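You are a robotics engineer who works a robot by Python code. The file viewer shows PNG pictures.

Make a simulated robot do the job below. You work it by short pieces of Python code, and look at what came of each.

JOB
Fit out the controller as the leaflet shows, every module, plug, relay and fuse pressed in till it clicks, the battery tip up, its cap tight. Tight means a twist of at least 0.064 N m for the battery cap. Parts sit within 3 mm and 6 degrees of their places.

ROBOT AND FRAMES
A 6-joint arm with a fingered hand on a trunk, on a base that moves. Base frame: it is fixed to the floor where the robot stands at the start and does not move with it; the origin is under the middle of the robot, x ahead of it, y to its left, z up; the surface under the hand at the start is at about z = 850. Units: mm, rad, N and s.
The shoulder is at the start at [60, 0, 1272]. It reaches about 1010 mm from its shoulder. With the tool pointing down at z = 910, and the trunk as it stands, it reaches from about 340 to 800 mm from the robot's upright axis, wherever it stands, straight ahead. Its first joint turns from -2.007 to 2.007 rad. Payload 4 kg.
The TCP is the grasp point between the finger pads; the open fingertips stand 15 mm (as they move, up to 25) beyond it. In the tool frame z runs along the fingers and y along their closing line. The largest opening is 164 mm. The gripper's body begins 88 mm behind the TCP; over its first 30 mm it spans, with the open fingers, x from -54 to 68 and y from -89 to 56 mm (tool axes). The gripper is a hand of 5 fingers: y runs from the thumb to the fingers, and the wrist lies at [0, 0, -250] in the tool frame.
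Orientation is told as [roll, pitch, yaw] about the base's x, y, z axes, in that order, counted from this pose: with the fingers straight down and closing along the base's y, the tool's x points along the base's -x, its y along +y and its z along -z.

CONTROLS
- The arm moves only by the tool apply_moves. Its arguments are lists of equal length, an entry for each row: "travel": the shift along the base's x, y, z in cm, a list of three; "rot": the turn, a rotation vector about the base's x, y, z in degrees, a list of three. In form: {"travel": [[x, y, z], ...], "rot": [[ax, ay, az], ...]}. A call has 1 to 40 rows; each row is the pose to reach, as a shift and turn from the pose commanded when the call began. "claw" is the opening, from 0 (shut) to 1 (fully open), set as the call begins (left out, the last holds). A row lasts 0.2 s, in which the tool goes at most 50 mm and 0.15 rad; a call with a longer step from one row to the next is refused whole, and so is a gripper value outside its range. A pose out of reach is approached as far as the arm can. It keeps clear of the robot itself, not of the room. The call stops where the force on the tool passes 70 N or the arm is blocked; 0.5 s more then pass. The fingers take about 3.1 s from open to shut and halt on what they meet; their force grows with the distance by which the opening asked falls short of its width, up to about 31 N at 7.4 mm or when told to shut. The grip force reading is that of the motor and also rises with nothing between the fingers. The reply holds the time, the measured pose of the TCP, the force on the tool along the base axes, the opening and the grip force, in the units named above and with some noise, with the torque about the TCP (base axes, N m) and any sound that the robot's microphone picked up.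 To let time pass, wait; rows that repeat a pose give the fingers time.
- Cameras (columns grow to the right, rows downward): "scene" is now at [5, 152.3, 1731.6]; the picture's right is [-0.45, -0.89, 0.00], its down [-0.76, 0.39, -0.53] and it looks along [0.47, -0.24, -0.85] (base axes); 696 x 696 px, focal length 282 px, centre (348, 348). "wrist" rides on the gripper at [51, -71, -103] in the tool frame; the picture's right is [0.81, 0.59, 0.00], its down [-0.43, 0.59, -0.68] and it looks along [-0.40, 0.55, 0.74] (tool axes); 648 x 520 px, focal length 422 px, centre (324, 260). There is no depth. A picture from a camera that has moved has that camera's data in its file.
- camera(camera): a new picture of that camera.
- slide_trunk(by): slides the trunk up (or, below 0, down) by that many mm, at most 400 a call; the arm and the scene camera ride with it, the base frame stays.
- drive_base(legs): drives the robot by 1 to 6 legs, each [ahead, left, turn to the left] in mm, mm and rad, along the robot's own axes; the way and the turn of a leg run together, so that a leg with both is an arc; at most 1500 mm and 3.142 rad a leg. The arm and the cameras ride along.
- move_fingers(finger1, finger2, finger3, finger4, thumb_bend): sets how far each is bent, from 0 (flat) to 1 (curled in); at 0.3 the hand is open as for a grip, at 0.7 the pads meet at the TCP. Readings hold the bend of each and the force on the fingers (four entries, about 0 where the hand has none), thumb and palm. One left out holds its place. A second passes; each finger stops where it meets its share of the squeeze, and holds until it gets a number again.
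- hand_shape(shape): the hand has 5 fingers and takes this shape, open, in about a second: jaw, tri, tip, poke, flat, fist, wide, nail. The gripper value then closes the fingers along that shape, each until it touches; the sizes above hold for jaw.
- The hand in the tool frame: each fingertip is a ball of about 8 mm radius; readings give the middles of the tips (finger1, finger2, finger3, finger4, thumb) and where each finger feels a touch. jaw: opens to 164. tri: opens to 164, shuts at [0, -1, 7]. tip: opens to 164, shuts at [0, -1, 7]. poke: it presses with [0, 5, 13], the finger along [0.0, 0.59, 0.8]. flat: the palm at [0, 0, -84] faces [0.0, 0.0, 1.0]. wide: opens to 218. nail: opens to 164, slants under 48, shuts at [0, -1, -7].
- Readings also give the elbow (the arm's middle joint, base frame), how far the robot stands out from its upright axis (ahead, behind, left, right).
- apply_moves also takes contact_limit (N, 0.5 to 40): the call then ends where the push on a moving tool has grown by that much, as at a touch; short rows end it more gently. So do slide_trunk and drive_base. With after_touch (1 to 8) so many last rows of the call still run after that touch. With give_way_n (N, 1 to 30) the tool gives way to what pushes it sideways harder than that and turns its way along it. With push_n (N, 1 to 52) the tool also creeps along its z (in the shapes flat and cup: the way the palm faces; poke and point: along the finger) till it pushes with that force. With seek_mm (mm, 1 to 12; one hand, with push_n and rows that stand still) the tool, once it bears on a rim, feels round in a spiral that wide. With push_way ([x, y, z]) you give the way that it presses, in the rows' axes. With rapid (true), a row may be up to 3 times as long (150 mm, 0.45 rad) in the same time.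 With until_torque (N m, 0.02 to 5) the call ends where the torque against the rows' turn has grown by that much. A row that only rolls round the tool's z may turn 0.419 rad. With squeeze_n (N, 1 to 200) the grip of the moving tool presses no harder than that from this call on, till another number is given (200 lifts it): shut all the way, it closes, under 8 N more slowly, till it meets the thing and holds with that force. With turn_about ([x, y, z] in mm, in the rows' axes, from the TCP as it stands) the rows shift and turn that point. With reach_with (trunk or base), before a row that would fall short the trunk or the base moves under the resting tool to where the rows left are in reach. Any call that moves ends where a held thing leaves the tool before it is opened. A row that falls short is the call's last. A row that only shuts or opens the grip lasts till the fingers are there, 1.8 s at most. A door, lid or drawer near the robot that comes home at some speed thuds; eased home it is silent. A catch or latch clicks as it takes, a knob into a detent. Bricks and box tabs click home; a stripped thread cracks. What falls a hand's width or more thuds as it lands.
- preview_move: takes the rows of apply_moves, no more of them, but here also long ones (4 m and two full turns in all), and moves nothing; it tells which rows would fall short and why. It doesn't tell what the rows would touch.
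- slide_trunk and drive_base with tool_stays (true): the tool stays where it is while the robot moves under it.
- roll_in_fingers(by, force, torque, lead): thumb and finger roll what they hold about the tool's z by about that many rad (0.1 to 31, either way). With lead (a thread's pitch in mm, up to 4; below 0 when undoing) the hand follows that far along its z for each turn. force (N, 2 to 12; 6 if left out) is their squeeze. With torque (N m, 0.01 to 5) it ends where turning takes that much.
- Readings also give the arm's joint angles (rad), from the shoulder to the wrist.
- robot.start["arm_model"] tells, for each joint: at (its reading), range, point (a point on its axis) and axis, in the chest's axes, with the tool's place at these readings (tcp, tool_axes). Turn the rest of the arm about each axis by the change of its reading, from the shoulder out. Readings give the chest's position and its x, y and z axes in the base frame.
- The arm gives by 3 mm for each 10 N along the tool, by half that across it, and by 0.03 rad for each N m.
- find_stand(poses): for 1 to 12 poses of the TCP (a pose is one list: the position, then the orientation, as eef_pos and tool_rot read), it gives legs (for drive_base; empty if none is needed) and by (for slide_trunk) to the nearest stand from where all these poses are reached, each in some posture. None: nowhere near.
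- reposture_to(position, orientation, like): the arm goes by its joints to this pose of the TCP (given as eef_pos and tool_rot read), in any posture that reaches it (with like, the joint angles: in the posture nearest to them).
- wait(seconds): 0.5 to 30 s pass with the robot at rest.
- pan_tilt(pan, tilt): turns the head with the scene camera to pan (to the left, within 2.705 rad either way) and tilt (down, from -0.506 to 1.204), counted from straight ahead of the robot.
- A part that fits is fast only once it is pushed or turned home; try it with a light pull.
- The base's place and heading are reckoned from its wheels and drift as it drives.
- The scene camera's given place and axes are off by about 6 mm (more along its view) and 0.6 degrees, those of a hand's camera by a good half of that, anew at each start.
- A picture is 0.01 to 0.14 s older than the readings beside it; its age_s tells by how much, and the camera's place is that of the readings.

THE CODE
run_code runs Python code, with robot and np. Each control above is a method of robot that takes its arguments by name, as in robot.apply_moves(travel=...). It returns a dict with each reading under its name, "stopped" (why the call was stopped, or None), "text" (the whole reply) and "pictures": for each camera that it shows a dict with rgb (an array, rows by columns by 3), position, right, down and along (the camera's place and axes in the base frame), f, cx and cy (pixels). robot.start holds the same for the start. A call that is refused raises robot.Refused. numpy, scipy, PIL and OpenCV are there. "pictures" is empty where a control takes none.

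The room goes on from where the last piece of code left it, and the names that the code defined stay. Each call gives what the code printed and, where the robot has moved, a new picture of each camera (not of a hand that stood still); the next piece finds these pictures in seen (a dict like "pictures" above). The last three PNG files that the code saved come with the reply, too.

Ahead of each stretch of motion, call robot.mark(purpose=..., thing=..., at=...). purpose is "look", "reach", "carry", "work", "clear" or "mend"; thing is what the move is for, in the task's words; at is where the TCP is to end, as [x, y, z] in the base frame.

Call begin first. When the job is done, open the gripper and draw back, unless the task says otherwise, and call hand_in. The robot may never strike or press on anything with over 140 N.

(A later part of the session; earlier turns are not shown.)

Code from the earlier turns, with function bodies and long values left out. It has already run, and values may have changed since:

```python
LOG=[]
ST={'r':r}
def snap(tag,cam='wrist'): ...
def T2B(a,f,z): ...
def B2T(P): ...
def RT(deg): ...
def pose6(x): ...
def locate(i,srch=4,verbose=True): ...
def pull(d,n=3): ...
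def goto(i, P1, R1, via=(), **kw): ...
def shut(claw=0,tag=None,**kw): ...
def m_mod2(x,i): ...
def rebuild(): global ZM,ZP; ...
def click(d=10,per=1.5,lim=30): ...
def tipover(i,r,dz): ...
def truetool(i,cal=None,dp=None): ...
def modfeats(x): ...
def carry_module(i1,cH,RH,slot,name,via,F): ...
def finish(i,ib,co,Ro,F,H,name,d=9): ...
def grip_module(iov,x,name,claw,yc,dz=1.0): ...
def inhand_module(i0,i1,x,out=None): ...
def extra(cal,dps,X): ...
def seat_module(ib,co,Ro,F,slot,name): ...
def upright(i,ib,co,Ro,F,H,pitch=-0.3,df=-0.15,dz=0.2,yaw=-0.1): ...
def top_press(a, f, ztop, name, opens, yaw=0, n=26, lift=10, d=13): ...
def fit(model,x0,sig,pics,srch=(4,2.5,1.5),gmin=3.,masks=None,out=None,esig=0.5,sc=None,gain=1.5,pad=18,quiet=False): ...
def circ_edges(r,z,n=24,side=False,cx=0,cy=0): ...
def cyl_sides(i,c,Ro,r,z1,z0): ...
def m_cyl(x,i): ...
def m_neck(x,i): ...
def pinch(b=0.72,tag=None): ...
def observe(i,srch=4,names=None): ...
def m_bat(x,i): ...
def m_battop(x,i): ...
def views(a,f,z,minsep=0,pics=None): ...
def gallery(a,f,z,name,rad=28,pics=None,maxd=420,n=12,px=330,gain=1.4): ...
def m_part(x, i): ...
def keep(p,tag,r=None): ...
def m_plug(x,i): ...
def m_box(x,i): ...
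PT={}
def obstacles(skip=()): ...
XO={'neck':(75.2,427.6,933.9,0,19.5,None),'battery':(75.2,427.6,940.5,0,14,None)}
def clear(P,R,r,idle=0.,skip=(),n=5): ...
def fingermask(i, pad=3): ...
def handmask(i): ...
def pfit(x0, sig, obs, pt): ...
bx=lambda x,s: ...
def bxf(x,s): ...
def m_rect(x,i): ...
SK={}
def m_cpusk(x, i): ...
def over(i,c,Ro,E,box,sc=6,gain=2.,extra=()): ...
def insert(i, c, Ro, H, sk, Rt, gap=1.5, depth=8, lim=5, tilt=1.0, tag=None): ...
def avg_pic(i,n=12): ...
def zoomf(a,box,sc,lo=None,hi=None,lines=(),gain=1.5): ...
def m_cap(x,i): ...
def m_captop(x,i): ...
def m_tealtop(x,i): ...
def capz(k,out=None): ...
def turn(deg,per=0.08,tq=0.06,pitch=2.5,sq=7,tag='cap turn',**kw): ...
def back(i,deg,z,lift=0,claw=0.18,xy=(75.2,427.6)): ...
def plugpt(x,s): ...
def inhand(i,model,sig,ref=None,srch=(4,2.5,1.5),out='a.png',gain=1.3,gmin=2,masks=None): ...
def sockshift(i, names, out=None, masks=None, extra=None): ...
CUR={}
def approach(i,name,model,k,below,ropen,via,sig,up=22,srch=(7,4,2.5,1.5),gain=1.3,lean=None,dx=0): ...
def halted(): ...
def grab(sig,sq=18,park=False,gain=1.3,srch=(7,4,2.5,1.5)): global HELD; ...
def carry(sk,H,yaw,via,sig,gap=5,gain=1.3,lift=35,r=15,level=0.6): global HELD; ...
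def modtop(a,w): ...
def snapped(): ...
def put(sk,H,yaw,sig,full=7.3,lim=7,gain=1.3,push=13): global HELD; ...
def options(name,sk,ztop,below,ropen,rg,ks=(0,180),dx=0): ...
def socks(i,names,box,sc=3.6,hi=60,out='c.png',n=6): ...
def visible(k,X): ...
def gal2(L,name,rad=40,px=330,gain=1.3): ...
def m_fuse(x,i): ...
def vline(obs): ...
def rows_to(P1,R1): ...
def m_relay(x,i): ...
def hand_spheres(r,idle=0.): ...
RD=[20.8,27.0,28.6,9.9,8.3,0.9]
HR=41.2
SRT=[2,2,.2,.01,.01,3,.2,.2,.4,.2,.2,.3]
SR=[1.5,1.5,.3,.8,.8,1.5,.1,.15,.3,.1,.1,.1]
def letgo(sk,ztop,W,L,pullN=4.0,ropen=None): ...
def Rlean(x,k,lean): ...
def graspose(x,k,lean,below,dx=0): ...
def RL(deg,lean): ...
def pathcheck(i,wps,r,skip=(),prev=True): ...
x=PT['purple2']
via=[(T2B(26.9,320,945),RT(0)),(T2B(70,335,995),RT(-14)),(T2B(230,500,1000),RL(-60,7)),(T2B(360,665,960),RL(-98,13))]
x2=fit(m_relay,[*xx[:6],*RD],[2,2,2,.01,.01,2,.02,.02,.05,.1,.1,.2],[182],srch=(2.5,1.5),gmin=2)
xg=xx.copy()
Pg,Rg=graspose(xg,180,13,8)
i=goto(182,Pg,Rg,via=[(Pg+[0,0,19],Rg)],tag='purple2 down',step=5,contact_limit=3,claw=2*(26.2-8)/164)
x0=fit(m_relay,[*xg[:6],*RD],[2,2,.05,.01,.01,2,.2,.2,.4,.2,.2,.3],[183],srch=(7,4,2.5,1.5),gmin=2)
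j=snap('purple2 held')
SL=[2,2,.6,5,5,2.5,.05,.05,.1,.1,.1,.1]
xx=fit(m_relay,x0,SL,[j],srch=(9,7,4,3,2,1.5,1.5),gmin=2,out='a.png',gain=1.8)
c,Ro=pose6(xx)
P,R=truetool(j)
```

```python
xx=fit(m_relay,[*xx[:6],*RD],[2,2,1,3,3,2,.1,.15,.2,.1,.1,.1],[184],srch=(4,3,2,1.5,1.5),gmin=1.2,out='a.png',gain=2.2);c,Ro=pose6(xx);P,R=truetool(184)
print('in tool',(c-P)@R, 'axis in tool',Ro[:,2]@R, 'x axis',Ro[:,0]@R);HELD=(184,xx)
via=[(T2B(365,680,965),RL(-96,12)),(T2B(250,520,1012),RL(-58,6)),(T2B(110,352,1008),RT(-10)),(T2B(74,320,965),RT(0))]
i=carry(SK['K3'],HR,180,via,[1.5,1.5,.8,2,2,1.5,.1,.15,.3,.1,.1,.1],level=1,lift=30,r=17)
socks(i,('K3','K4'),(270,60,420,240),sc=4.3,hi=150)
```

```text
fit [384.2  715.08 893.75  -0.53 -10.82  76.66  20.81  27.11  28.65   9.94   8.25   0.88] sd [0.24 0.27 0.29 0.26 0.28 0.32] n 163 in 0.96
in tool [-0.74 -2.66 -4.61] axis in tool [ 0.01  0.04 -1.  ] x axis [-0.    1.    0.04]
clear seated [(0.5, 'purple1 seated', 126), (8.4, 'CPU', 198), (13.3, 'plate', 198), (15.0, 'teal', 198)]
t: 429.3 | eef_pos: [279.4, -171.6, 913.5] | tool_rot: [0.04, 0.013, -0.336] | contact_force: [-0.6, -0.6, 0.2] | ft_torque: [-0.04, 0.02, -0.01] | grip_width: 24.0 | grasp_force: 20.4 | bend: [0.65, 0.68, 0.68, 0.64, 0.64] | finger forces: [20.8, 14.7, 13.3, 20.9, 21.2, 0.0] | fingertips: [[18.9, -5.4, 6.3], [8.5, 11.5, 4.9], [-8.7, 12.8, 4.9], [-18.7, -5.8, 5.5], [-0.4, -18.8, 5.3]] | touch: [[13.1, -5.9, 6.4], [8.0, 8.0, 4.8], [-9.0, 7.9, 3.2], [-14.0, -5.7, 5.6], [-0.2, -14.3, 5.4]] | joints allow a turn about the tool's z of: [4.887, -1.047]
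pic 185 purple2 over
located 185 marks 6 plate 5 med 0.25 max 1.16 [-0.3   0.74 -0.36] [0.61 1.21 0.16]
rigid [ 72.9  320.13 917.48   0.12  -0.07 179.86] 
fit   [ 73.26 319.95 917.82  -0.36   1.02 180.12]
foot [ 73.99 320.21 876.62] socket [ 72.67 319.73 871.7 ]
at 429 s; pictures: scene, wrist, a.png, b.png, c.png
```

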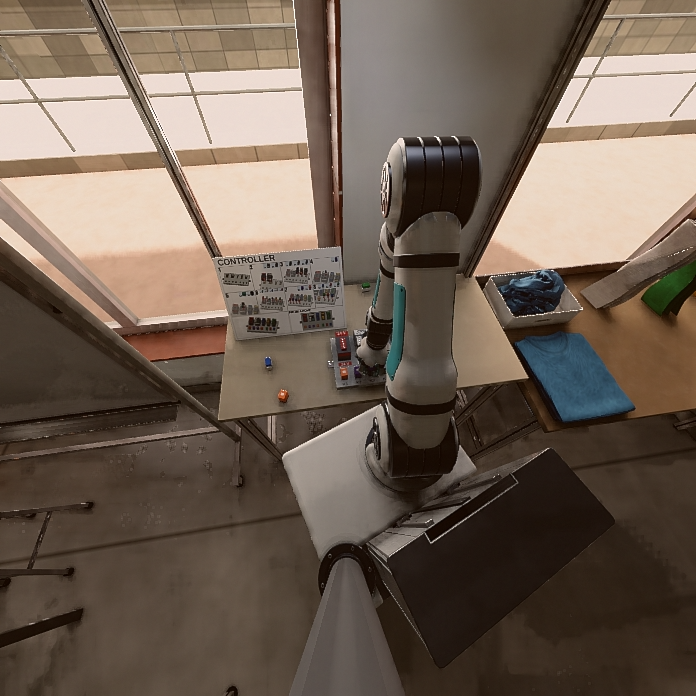

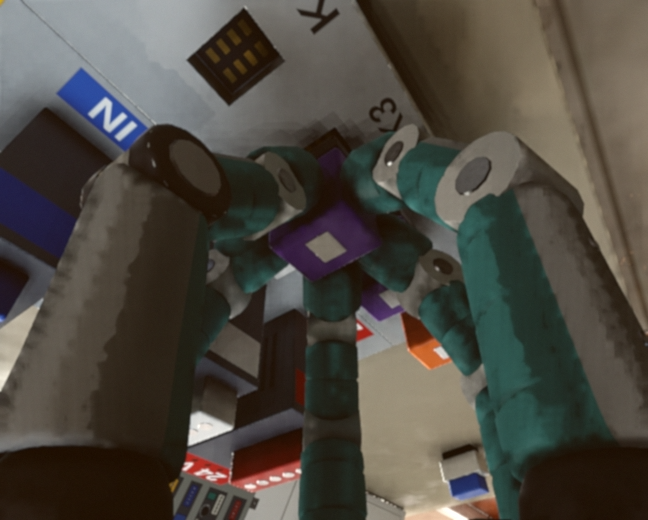

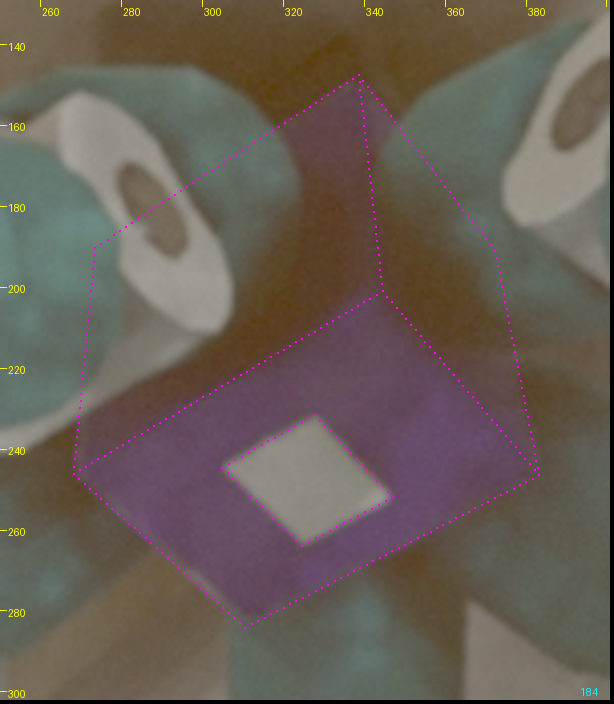

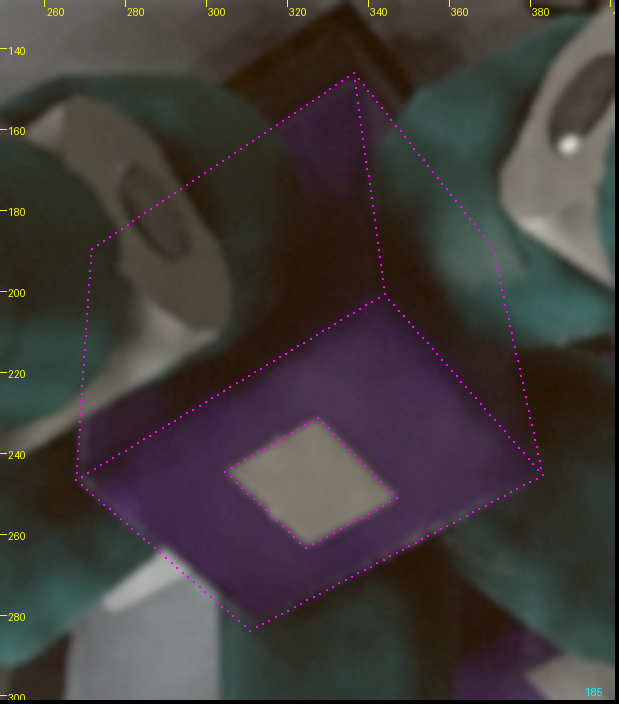

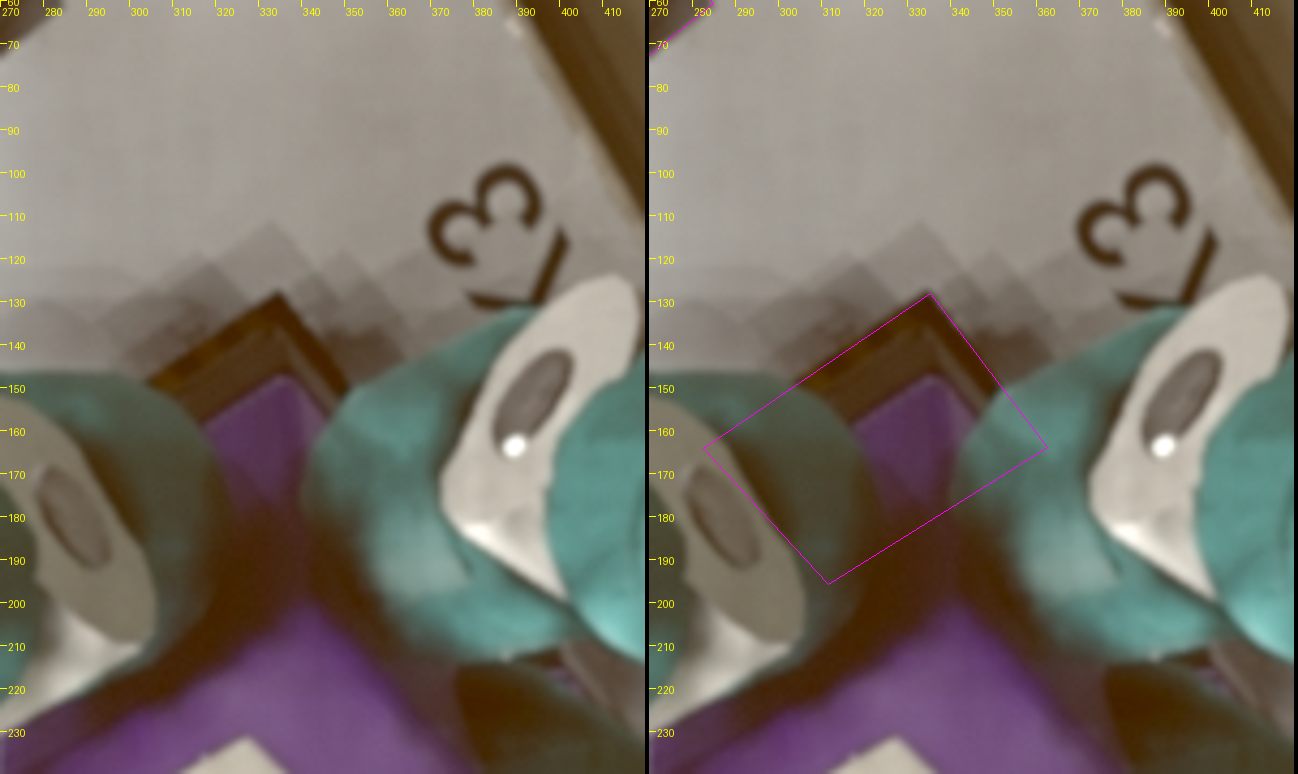

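```python
j,x=HELD;x=x.copy();x[3:5]*=0.7;HELD=(j,x)
i=put(SK['K3'][:3]+np.array([0,0,.1]),HR,179.9,SR,full=10,lim=16)
print(CUR['snap'])
if CUR['snap']:
    Fz=ST['r']['contact_force'][2];r=pull(0.46*(max(Fz,0)+4));print(r['mean force'])
    i=snap('purple2 pulled');locate(i);P,R=truetool(i)
    for rr in (15,17,19,21.5,24.5): print(rr,clear(P,R,rr,skip=('purple2',),n=3))
```

```text
shift [-0.65 -0.23 -3.27] rot [-0.26  0.71 -0.23]
t: 432.3 | eef_pos: [278.1, -171.1, 902.5] | tool_rot: [0.055, 0.014, -0.337] | contact_force: [-1.0, 1.5, -0.3] | ft_torque: [0.12, -0.03, -0.04] | grip_width: 25.4 | grasp_force: 20.2 | bend: [0.65, 0.68, 0.68, 0.65, 0.64] | finger forces: [22.3, 13.6, 12.8, 22.2, 21.2, 0.0] | fingertips: [[18.9, -5.4, 6.3], [8.5, 11.5, 4.9], [-9.4, 13.1, 4.3], [-19.2, -6.4, 5.1], [-0.5, -18.3, 5.6]] | touch: [[13.6, -5.5, 6.0], [8.5, 8.2, 5.4], [-8.9, 8.8, 3.8], [-13.5, -6.7, 5.8], [-0.9, -14.3, 5.9]] | joints allow a turn about the tool's z of: [4.887, -1.047] | heard: snap | stopped in row 11: the force on the tool changed by as much as was asked; the commanded pose now lies on the row's line, as far along as the tool got
pic 186 purple2 in
located 186 marks 7 plate 7 med 0.27 max 0.79 [-0.55 -0.51  0.79] [-0.76  2.63 -0.8 ]
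foot if rigid [ 73.46 319.67 865.32] depth 6.5
rigid [  73.55  319.55  906.52   -0.16   -0.11 -179.91] 
fit   [  73.53  319.63  906.62   -0.09   -0.35 -180.24]
foot [ 73.28 319.69 865.42] socket [ 72.67 319.73 871.8 ] snap True
True
t: 433.3 | eef_pos: [278.1, -171.1, 902.6] | tool_rot: [0.055, 0.014, -0.337] | contact_force: [-1.1, 2.9, -1.6] | mean force: [-2.21, 1.95, -1.63] | ft_torque: [0.1, -0.01, -0.01] | grip_width: 25.4 | grasp_force: 20.4 | bend: [0.65, 0.68, 0.68, 0.65, 0.64] | finger forces: [22.3, 13.5, 12.5, 22.0, 21.1, 0.0] | fingertips: [[18.9, -5.4, 6.3], [8.5, 11.5, 4.9], [-9.4, 13.1, 4.3], [-19.2, -6.4, 5.1], [-0.5, -18.3, 5.6]] | touch: [[14.0, -5.7, 6.4], [7.5, 7.7, 4.9], [-8.2, 8.3, 4.5], [-13.4, -7.3, 6.7], [0.0, -13.6, 6.2]] | joints allow a turn about the tool's z of: [4.887, -1.047]
[-2.21, 1.95, -1.63]
pic 187 purple2 pulled
located 187 marks 7 plate 7 med 0.30 max 0.74 [-0.56 -0.5   0.76] [-0.71  2.63 -0.86]
15 [(2.7, 'purple1 seated', 126), (10.1, 'CPU', 198), (14.0, 'plate', -90)]
17 [(1.5, 'purple1 seated', 126), (8.5, 'CPU', 198), (13.9, 'plate', -90)]
19 [(0.6, 'purple1 seated', 126), (6.7, 'CPU', 198), (13.1, 'teal', 198)]
21.5 [(-0.3, 'purple1 seated', 126), (4.4, 'CPU', 198), (10.8, 'teal', 198)]
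24.5 [(-1.0, 'purple1 seated', 126), (1.8, 'CPU', 198), (8.2, 'teal', 198)]
at 433 s; pictures: scene, wrist, b.png
```

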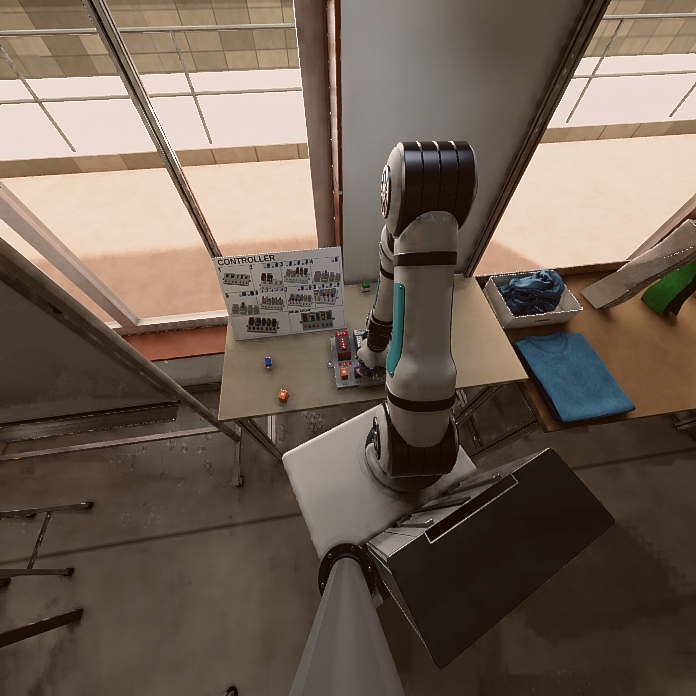

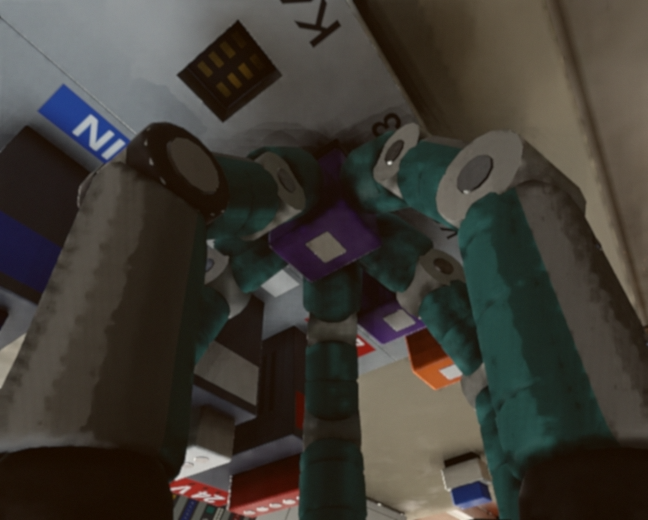

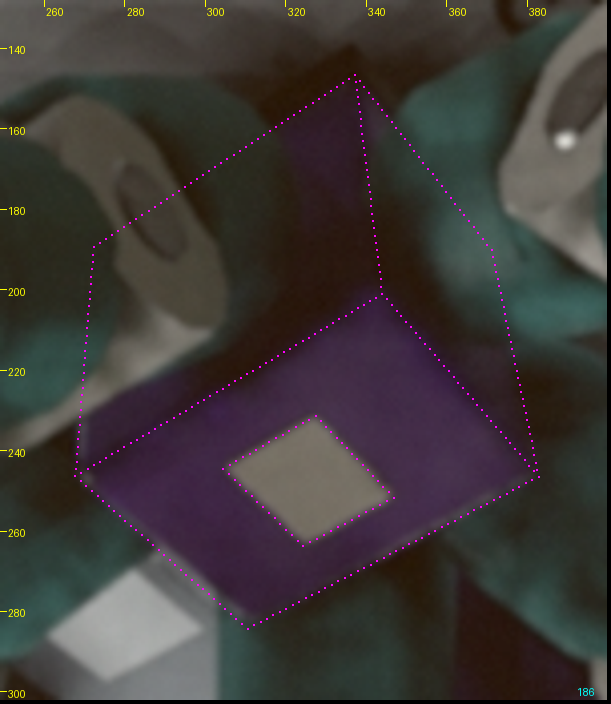

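```python
r=pull(1.6)
if r['mean force'][2]<-3:
    robot.mark(purpose='clear',thing='purple relay',at=[float(v) for v in np.array(r['eef_pos'])+[0,0,30]])
    i=shut(2*(22-8)/164,tag='purple2 released');locate(i)
    x=PT.pop('purple2');sk=SK['K3'];XO['purple2 seated']=(sk[0],sk[1],905.5,0,20.8,27)
    xx=fit(m_relay,[sk[0],sk[1],905.8,0,0,-.2,*RD],[.2,.2,1.5,1,1,1]+[.01]*6,[i],srch=(5,3,1.5),gmin=2,out='c.png',gain=1.3,quiet=True);print('seated',xx[:6])
```

```text
t: 434.4 | eef_pos: [278.2, -171.8, 902.7] | tool_rot: [0.053, 0.014, -0.336] | contact_force: [-1.3, 2.0, -6.5] | mean force: [-1.22, 2.42, -6.85] | ft_torque: [0.13, -0.02, -0.01] | grip_width: 25.0 | grasp_force: 20.0 | bend: [0.65, 0.67, 0.67, 0.65, 0.64] | finger forces: [21.8, 12.9, 11.1, 21.8, 21.2, 0.0] | fingertips: [[18.9, -5.4, 6.3], [7.7, 13.5, 5.1], [-8.6, 13.3, 5.3], [-18.9, -7.4, 5.6], [-0.5, -18.3, 5.6]] | touch: [[14.5, -6.1, 5.6], [8.2, 7.9, 5.2], [-8.5, 8.4, 4.8], [-14.0, -7.4, 5.8], [-0.5, -14.2, 6.0]] | joints allow a turn about the tool's z of: [4.887, -1.047]
t: 436.7 | eef_pos: [277.9, -171.9, 902.7] | tool_rot: [0.054, 0.016, -0.336] | contact_force: [1.4, 0.8, 0.5] | mean force: [0.6, 1.31, 0.13] | ft_torque: [0.06, -0.05, -0.03] | grip_width: 28.9 | grasp_force: 0.0 | bend: [0.64, 0.66, 0.67, 0.63, 0.63] | finger forces: [1.0, 1.3, 2.0, 1.6, 1.1, 0.1] | fingertips: [[20.1, -7.5, 5.8], [8.9, 13.9, 4.4], [-8.8, 14.4, 4.5], [-20.9, -7.2, 5.6], [0.8, -21.2, 5.9]] | touch: [[13.3, -6.4, 5.8], [8.7, 7.5, 4.9], [-10.0, 14.5, 3.1], [-15.5, -6.7, 6.2], [-0.1, -14.1, 5.8]] | joints allow a turn about the tool's z of: [4.887, -1.047]
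pic 188 purple2 released
located 188 marks 6 plate 6 med 0.36 max 1.02 [-0.68  0.21 -0.25] [-0.31 -0.06  0.27]
seated [ 72.71 319.84 906.31  -0.72  -1.07   0.58]
at 437 s; pictures: scene, wrist, c.png
```

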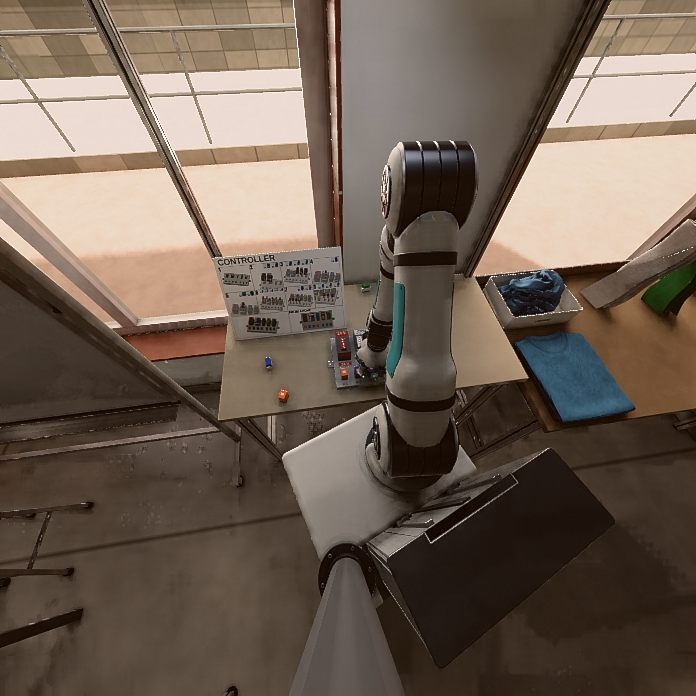

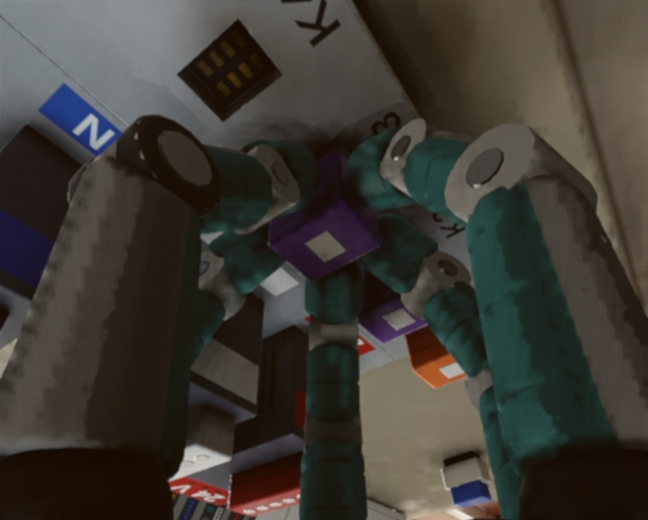

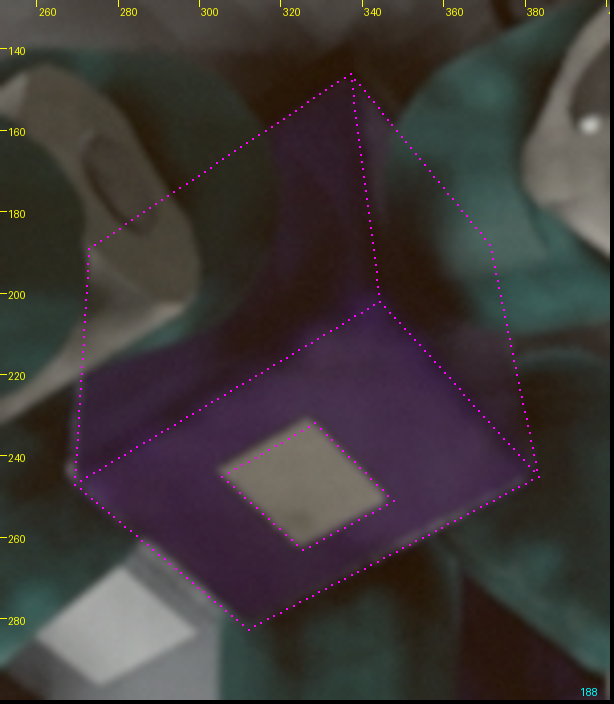

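```python
P,R=truetool(188);print(B2T(P))
CUR.pop('Rg',None)
via=[(P+[0,0,14],R),(P+[0,0,38],RT(0)),(T2B(20,312,958),RT(-3)),(T2B(-190,280,945),RT(-21))]
i=approach(188,'orange3',m_relay,0,5.5,25.6,via,SRT)
print(i,{k:v for k,v in CUR.items() if k!='model'})
```

```text
[ 70.36 318.91 902.49]
clear [(2.3, 'orange3', 198), (26.9, 'table', 54), (68.0, 'blue fuse', 126), (129.8, 'plate', -90), (143.9, 'orange1 seated', -90)]
t: 440.1 | eef_pos: [335.6, 124.5, 916.9] | tool_rot: [0.001, -0.002, -0.744] | contact_force: [-0.8, 0.1, -0.6] | ft_torque: [0.02, -0.04, 0.03] | grip_width: 35.5 | grasp_force: 0.0 | bend: [0.61, 0.61, 0.61, 0.62, 0.61] | finger forces: [0.0, 0.1, 0.0, 0.0, 0.0, 0.1] | fingertips: [[25.9, -7.7, 7.1], [15.0, 21.4, 6.7], [-15.3, 20.7, 7.7], [-24.8, -8.0, 6.0], [0.4, -25.1, 6.2]] | joints allow a turn about the tool's z of: [3.316, -2.618]
pic 189 over orange3
located 189 marks 4 plate 0 med 0.11 max 0.24 [-0.04 -0.18 -0.16] [ 0.03  0.38 -0.74]
[-224.53  275.27  891.5     0.      0.    -23.25] 
 [-224.96  275.06  891.52    0.     -0.    -24.1 ] [20.67 27.04 28.75 10.1   8.44  1.29]
189 {'name': 'orange3', 'k': 0, 'below': 5.5, 'x': array([-224.96,  275.06,  891.52,    0.  ,   -0.  ,  -24.1 ,   20.67,   27.04,   28.75,   10.1 ,    8.44,    1.29]), 'i': 189, 'ropen': 25.6, 'dx': 0, 'snap': True, 'err': array([-0.79,  0.06])}
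at 440 s; pictures: scene, wrist, a.png
```

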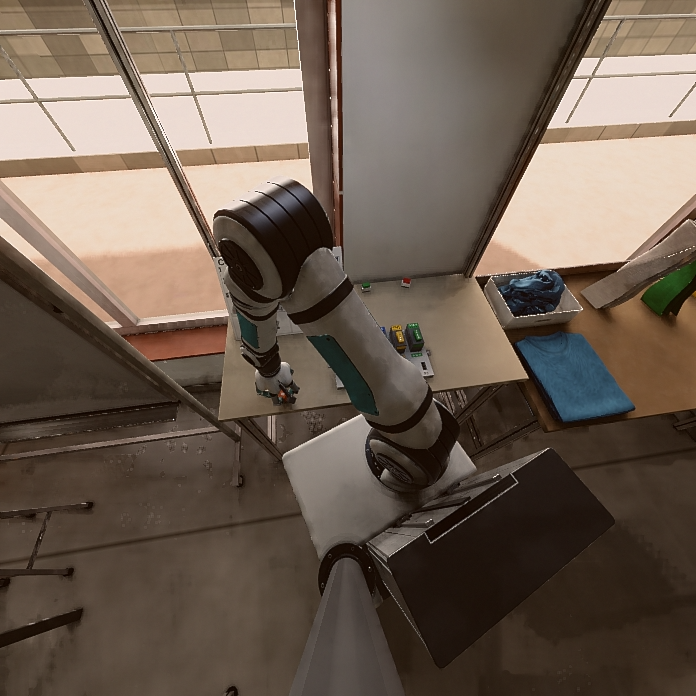

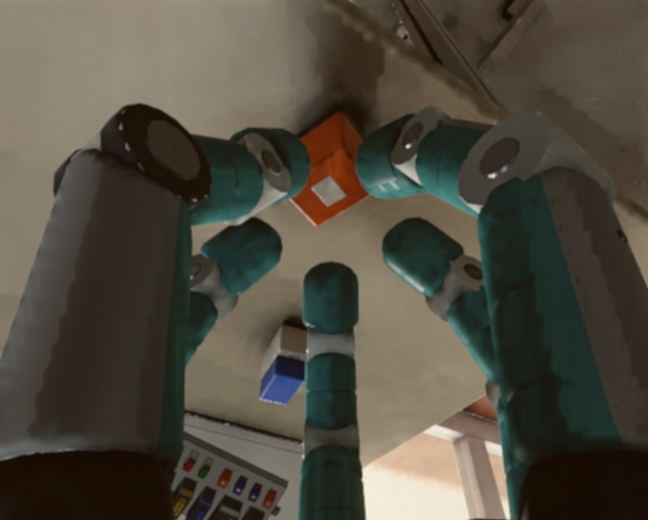

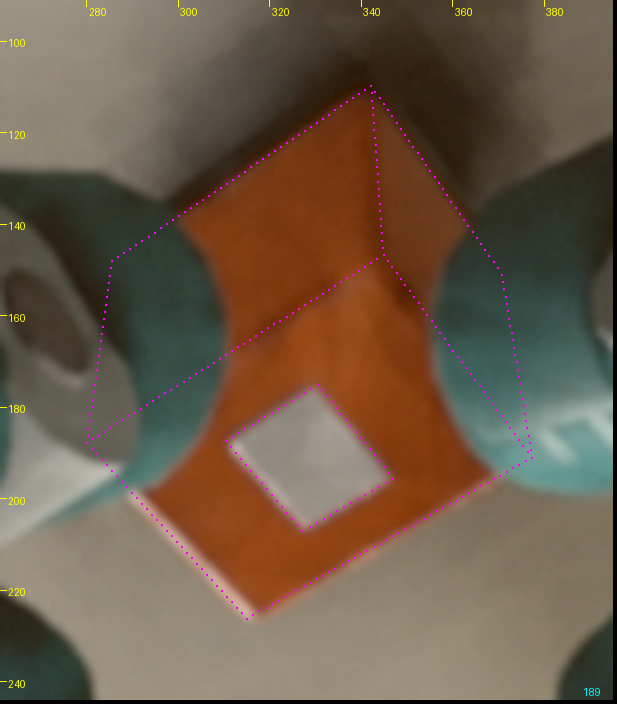

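```python
i=grab(SR,sq=20,srch=(7,4,3,2,1.5,1.5))
if i is not None:
    x=HELD[1]
    if abs(x[3])<1.5 and abs(x[4])<1.5 and 21<ST['r']['grip_width']<26:
        i=carry(SK['K4'],HR,0,[(T2B(-190,282,958),RT(-21)),(T2B(-40,308,968),RT(-9)),(T2B(105,319,965),RT(-1))],SR,level=0,lift=45,r=17)
        socks(i,('K4','F1'),(270,60,420,240),sc=4.3,hi=150)
```

```text
pic 190 orange3 down
t: 443.1 | eef_pos: [335.5, 122.8, 891.7] | tool_rot: [-0.005, -0.002, -0.755] | contact_force: [-0.2, 0.0, 0.3] | mean force: [0.17, -0.01, 0.31] | ft_torque: [0.04, 0.0, 0.01] | grip_width: 22.3 | grasp_force: 20.2 | bend: [0.64, 0.66, 0.66, 0.65, 0.65] | finger forces: [18.7, 13.3, 15.4, 18.1, 17.8, 0.1] | fingertips: [[19.0, -4.5, 6.8], [9.2, 14.8, 5.0], [-7.8, 14.0, 4.2], [-19.0, -6.0, 6.1], [-0.1, -17.4, 6.3]] | touch: [[14.1, -4.5, 6.2], [8.6, 10.6, 4.2], [-9.1, 10.8, 6.0], [-14.4, -6.2, 5.6], [0.4, -12.0, 6.4]] | joints allow a turn about the tool's z of: [3.316, -2.618]
pic 191 orange3 held
stood [-225.42  274.97  891.52    0.     -0.    -24.38] 
held  [-224.91  275.84  891.69    1.02    1.75  -25.26] in tool [-0.63 -1.17  0.05]
at 443 s; pictures: scene, wrist, a.png
```

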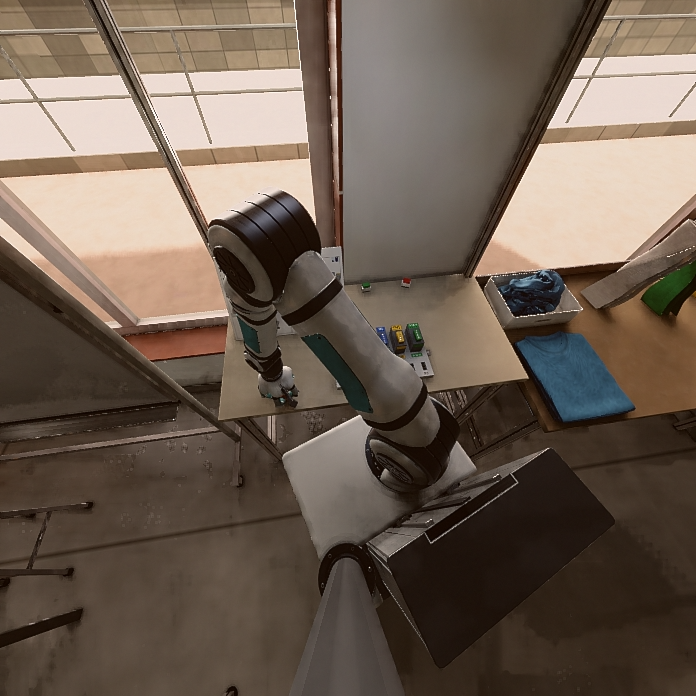

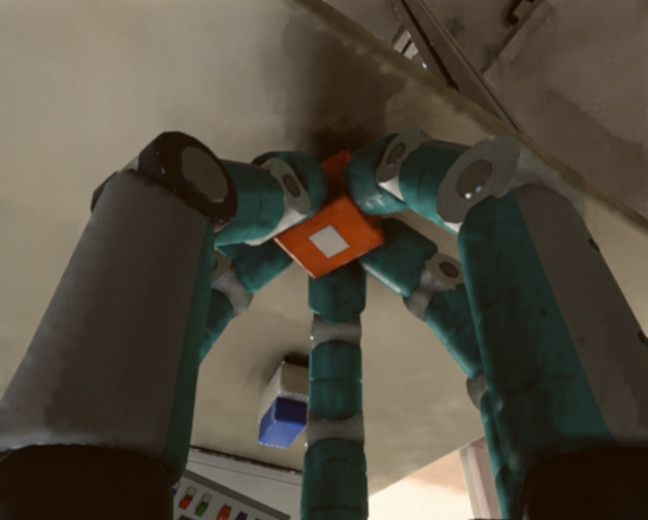

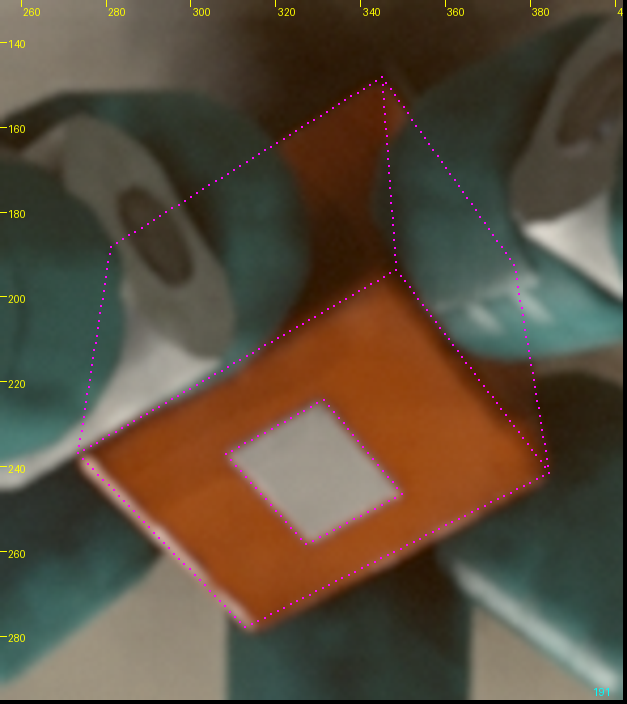

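```python
i=carry(SK['K4'],HR,0,[(T2B(-190,282,958),RT(-21)),(T2B(-40,308,968),RT(-9)),(T2B(110,319,965),RT(-1))],SR,level=0.5,lift=45,r=17)
socks(i,('K4','F1'),(270,60,420,240),sc=4.3,hi=150)
```

```text
clear seated [(2.5, 'purple2 seated', 126), (10.3, 'IN', 198), (12.4, 'blue plug seated', 198), (17.7, 'plate', 126)]
t: 446.0 | eef_pos: [261.7, -216.5, 918.4] | tool_rot: [-0.016, 0.01, -0.315] | contact_force: [0.1, 0.0, -0.2] | ft_torque: [-0.01, -0.01, 0.02] | grip_width: 23.1 | grasp_force: 19.8 | bend: [0.65, 0.67, 0.66, 0.64, 0.65] | finger forces: [19.3, 14.3, 17.0, 19.8, 21.1, 0.0] | fingertips: [[17.9, -6.4, 7.9], [8.8, 14.2, 5.2], [-8.5, 14.0, 5.7], [-19.0, -6.0, 6.1], [-0.1, -17.4, 6.3]] | touch: [[13.7, -6.1, 6.8], [10.0, 8.8, 5.7], [-8.7, 9.1, 6.6], [-14.2, -5.6, 6.1], [0.3, -12.7, 6.4]] | joints allow a turn about the tool's z of: [4.712, -1.222]
pic 192 orange3 over
located 192 marks 8 plate 8 med 0.31 max 1.89 [-0.45  0.56  0.29] [ 0.66 -1.99  0.75]
rigid [119.98 319.79 918.54   0.46   0.97  -0.14] 
fit   [120.57 320.09 918.73   0.41   0.87  -0.63]
foot [119.95 320.4  877.53] socket [118.54 319.57 871.59]
at 446 s; pictures: scene, wrist, b.png, c.png
```

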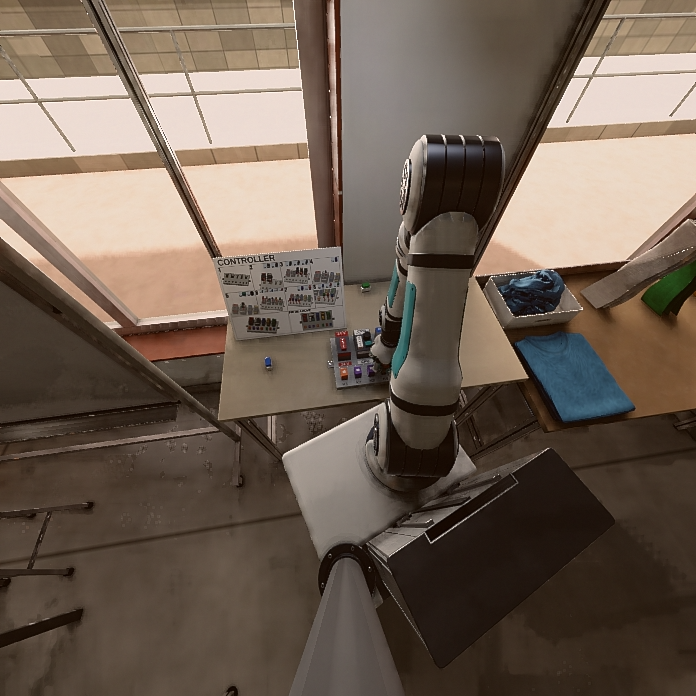

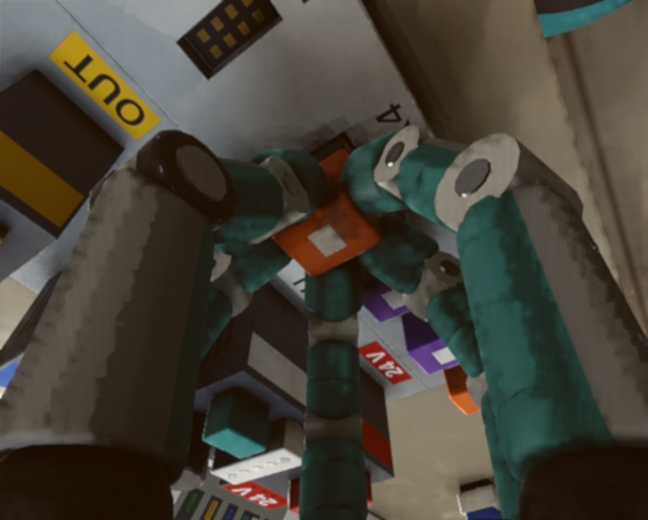

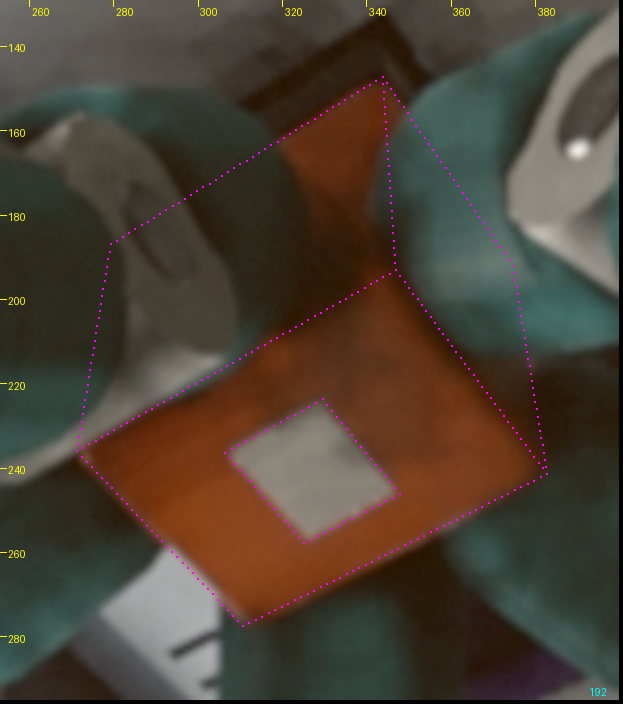

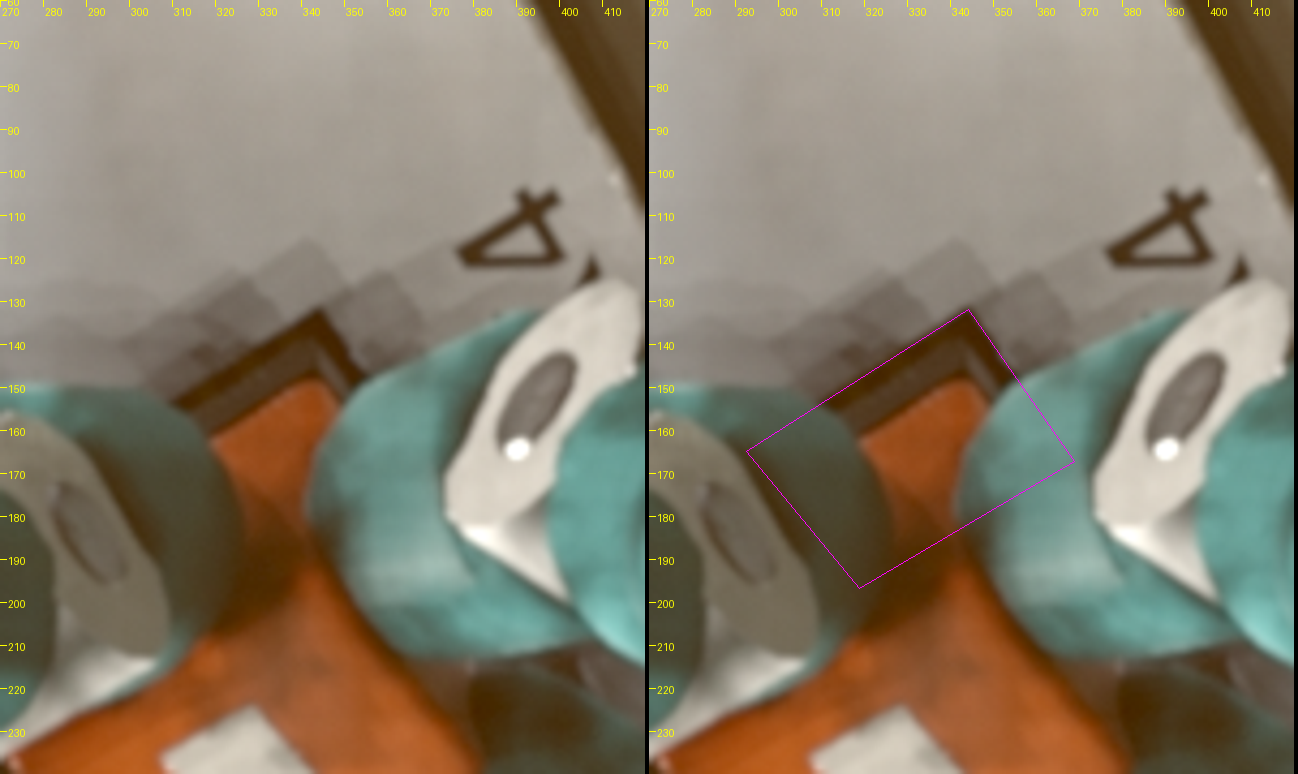

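```python
j,x=HELD;x=x.copy();x[3:5]*=0.7;HELD=(j,x)
i=put(SK['K4'][:3]+np.array([0,0,.2]),HR,-0.2,SR,full=10,lim=18)
print(CUR['snap'])
if CUR['snap']: i=letgo(SK['K4'],905.8,20.8,27,pullN=5.0,ropen=23.8)
```

```text
shift [-2.02 -0.53 -4.25] rot [-0.29 -0.61  0.43]
t: 448.6 | eef_pos: [263.2, -216.5, 904.5] | tool_rot: [-0.024, 0.008, -0.308] | contact_force: [1.2, -0.4, 15.4] | ft_torque: [0.09, -0.07, -0.08] | grip_width: 23.0 | grasp_force: 19.7 | bend: [0.65, 0.66, 0.66, 0.64, 0.65] | finger forces: [21.1, 16.2, 23.9, 20.4, 23.3, 0.0] | fingertips: [[18.1, -5.5, 5.7], [10.7, 13.9, 4.9], [-8.5, 14.0, 5.7], [-18.6, -7.0, 5.8], [-0.1, -17.4, 6.3]] | touch: [[14.2, -6.4, 5.4], [9.4, 9.7, 6.2], [-8.8, 8.1, 5.9], [-12.6, -7.4, 6.3], [0.5, -13.0, 6.1]] | joints allow a turn about the tool's z of: [4.538, -1.396] | heard: snap
pic 193 orange3 in
located 193 marks 7 plate 7 med 0.33 max 2.79 [-0.42 -0.26 -0.59] [-0.51 -0.3  -0.45]
foot if rigid [118.84 319.94 864.08] depth 7.7
rigid [118.89 319.74 905.28   0.28   0.06  -0.13] 
fit   [119.75 319.36 906.9    1.23   0.81  -0.68]
foot [119.18 320.25 865.71] socket [118.54 319.57 871.79] snap True
True
t: 449.7 | eef_pos: [262.5, -215.4, 905.6] | tool_rot: [-0.022, 0.01, -0.308] | contact_force: [2.7, 0.9, -10.1] | mean force: [1.96, 0.88, -9.11] | ft_torque: [0.02, -0.06, -0.02] | grip_width: 23.1 | grasp_force: 19.8 | bend: [0.65, 0.66, 0.66, 0.64, 0.64] | finger forces: [19.7, 13.7, 16.2, 19.7, 20.3, 0.0] | fingertips: [[17.7, -6.2, 6.7], [10.7, 13.9, 4.9], [-10.1, 14.1, 6.5], [-18.6, -7.0, 5.8], [-0.1, -17.4, 6.3]] | touch: [[14.1, -6.3, 7.5], [9.8, 8.7, 5.1], [-8.8, 8.4, 5.8], [-14.0, -6.7, 5.9], [0.2, -13.3, 4.9]] | joints allow a turn about the tool's z of: [4.538, -1.396]
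HOLDS [1.96, 0.88, -9.11]
t: 452.8 | eef_pos: [262.4, -213.7, 904.9] | tool_rot: [-0.024, 0.01, -0.31] | contact_force: [1.0, -0.7, 1.3] | mean force: [0.14, -0.76, 0.64] | ft_torque: [0.01, -0.03, -0.04] | grip_width: 32.4 | grasp_force: 0.1 | bend: [0.63, 0.65, 0.63, 0.63, 0.62] | finger forces: [0.0, 0.0, 1.7, 0.1, 0.0, 0.0] | fingertips: [[22.0, -8.2, 5.8], [11.4, 17.2, 4.1], [-13.1, 17.2, 6.9], [-22.3, -7.2, 6.0], [0.3, -22.3, 4.9]] | touch: [-, -, [-15.8, 33.0, -2.0], -, -] | joints allow a turn about the tool's z of: [4.538, -1.396]
pic 194 orange3 released
located 194 marks 5 plate 5 med 0.39 max 1.86 [-0.19  0.54 -0.04] [ 1.16 -0.3   1.26]
seated [118.55 319.46 905.87  -0.89  -1.41   0.83]
at 453 s; pictures: scene, wrist, b.png, c.png
```

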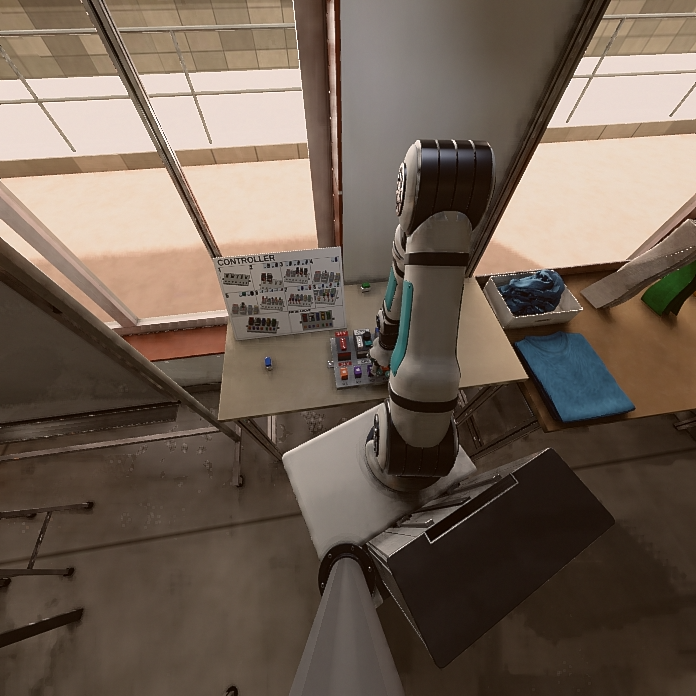

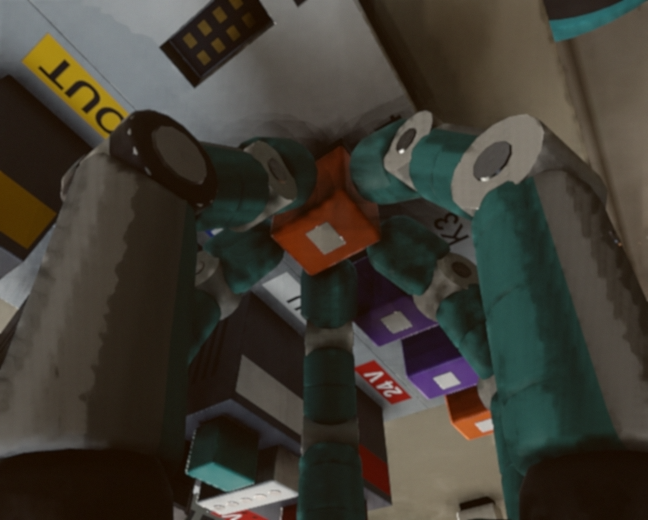

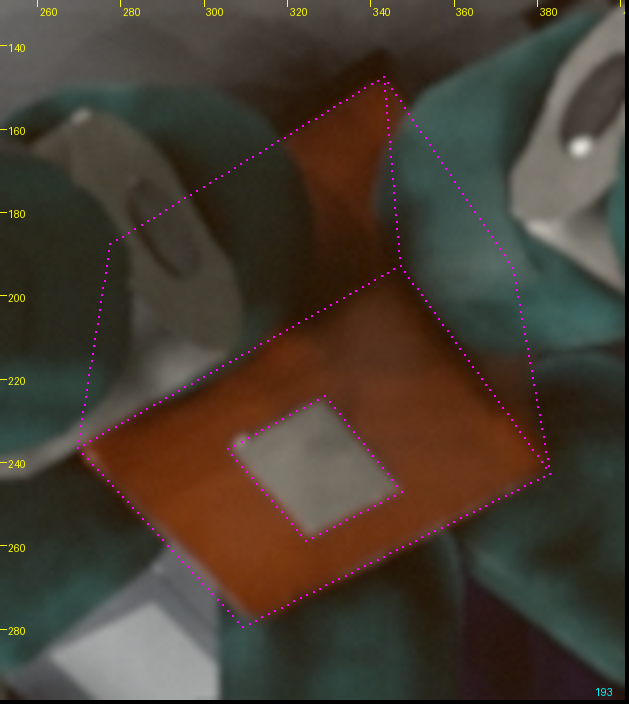

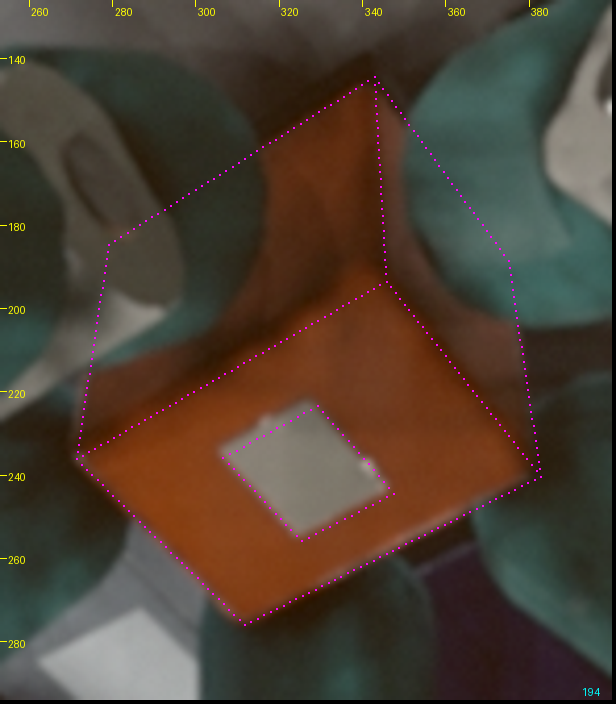

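```python
x=PT['green fuse'];print(x);print(list(obstacles(()).keys()))
Pg,Rg=graspose(x,180,10,4.5)
P,R=truetool(194);print(B2T(P))
via=[(P+[0,0,14],R),(P+[0,0,40],RT(0)),(T2B(122,335,995),RT(-12)),(T2B(128,500,1000),RL(-50,5)),(T2B(128,665,955),RL(-80,10))]
pathcheck(194,via+[(Pg+T2B(0,-8,28),Rg)],23.8)
print(clear(Pg,Rg,26.2))
cam=Pg+Rg@np.array([51,-71,-103]);print('cam',B2T(cam))
```

```text
[127.41 715.16 888.52   0.    -0.    97.51  16.71  28.64  12.05  17.23  36.65  31.27]
['blue fuse', 'red fuse', 'green fuse', '24V', 'CPU', 'IN', 'OUT', '010', 'plate', 'table', 'teal', 'cap', 'white', 'red plug seated', 'blue plug seated', 'yellow plug seated', 'green plug seated', 'wall', 'orange1 seated', 'purple1 seated', 'purple2 seated', 'orange3 seated']
[116.62 318.64 905.63]
[117. 319. 925.] [(6.2, 'orange3 seated', 198), (10.0, 'purple2 seated', 126)] fmax 381
[118. 323. 959.] [(28.6, 'blue plug seated', 198), (32.9, 'IN', 198)] fmax 384
[121. 333. 988.] [(42.7, 'blue plug seated', 198), (49.5, 'teal', 126)] fmax 391
[123. 359. 996.] [(38.5, 'blue plug seated', 198), (44.0, 'teal', 126)] fmax 413
[124. 390. 997.] [(38.6, 'blue plug seated', 198), (40.7, 'cap', 126)] fmax 446
[125. 420. 998.] [(35.5, 'cap', 54), (39.2, 'blue plug seated', -18)] fmax 479
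[126. 451. 999.] [(40.1, 'blue plug seated', -18), (40.5, 'cap', 54)] fmax 512
[127. 482. 999.] [(49.5, 'cap', -18), (51.3, 'blue plug seated', -18)] fmax 543
[128. 515. 996.] [(58.8, 'IN', -90), (63.5, 'CPU', -18)] fmax 576
[128. 552. 986.] [(72.3, 'IN', -90), (75.6, 'OUT', -90)] fmax 612
[128. 589. 976.] [(90.9, 'IN', -90), (93.3, 'OUT', -90)] fmax 647
[128. 626. 966.] [(84.8, 'green fuse', 126), (94.9, 'wall', 126)] fmax 681
[128. 663. 956.] [(58.9, 'green fuse', 126), (61.3, 'wall', 126)] fmax 715
[128. 692. 931.] [(30.9, 'green fuse', 54), (32.7, 'wall', 126)] fmax 743
[127. 707. 919.] [(14.7, 'green fuse', 198), (18.6, 'wall', 126)] fmax 757
every row is in reach
fingertips at the last pose, as now bent (base frame): [[623.0, -330.0, 915.0], [645.0, -345.0, 921.0], [640.0, -370.0, 918.0], [614.0, -373.0, 915.0], [605.0, -349.0, 913.0]]
[(-1.9, 'green fuse', 198), (8.5, 'wall', 126), (20.8, 'table', -90), (96.8, 'red fuse', 198), (165.8, 'plate', -90)]
cam [ 88.35 621.24 979.99]
at 453 s; pictures: scene, wrist
```

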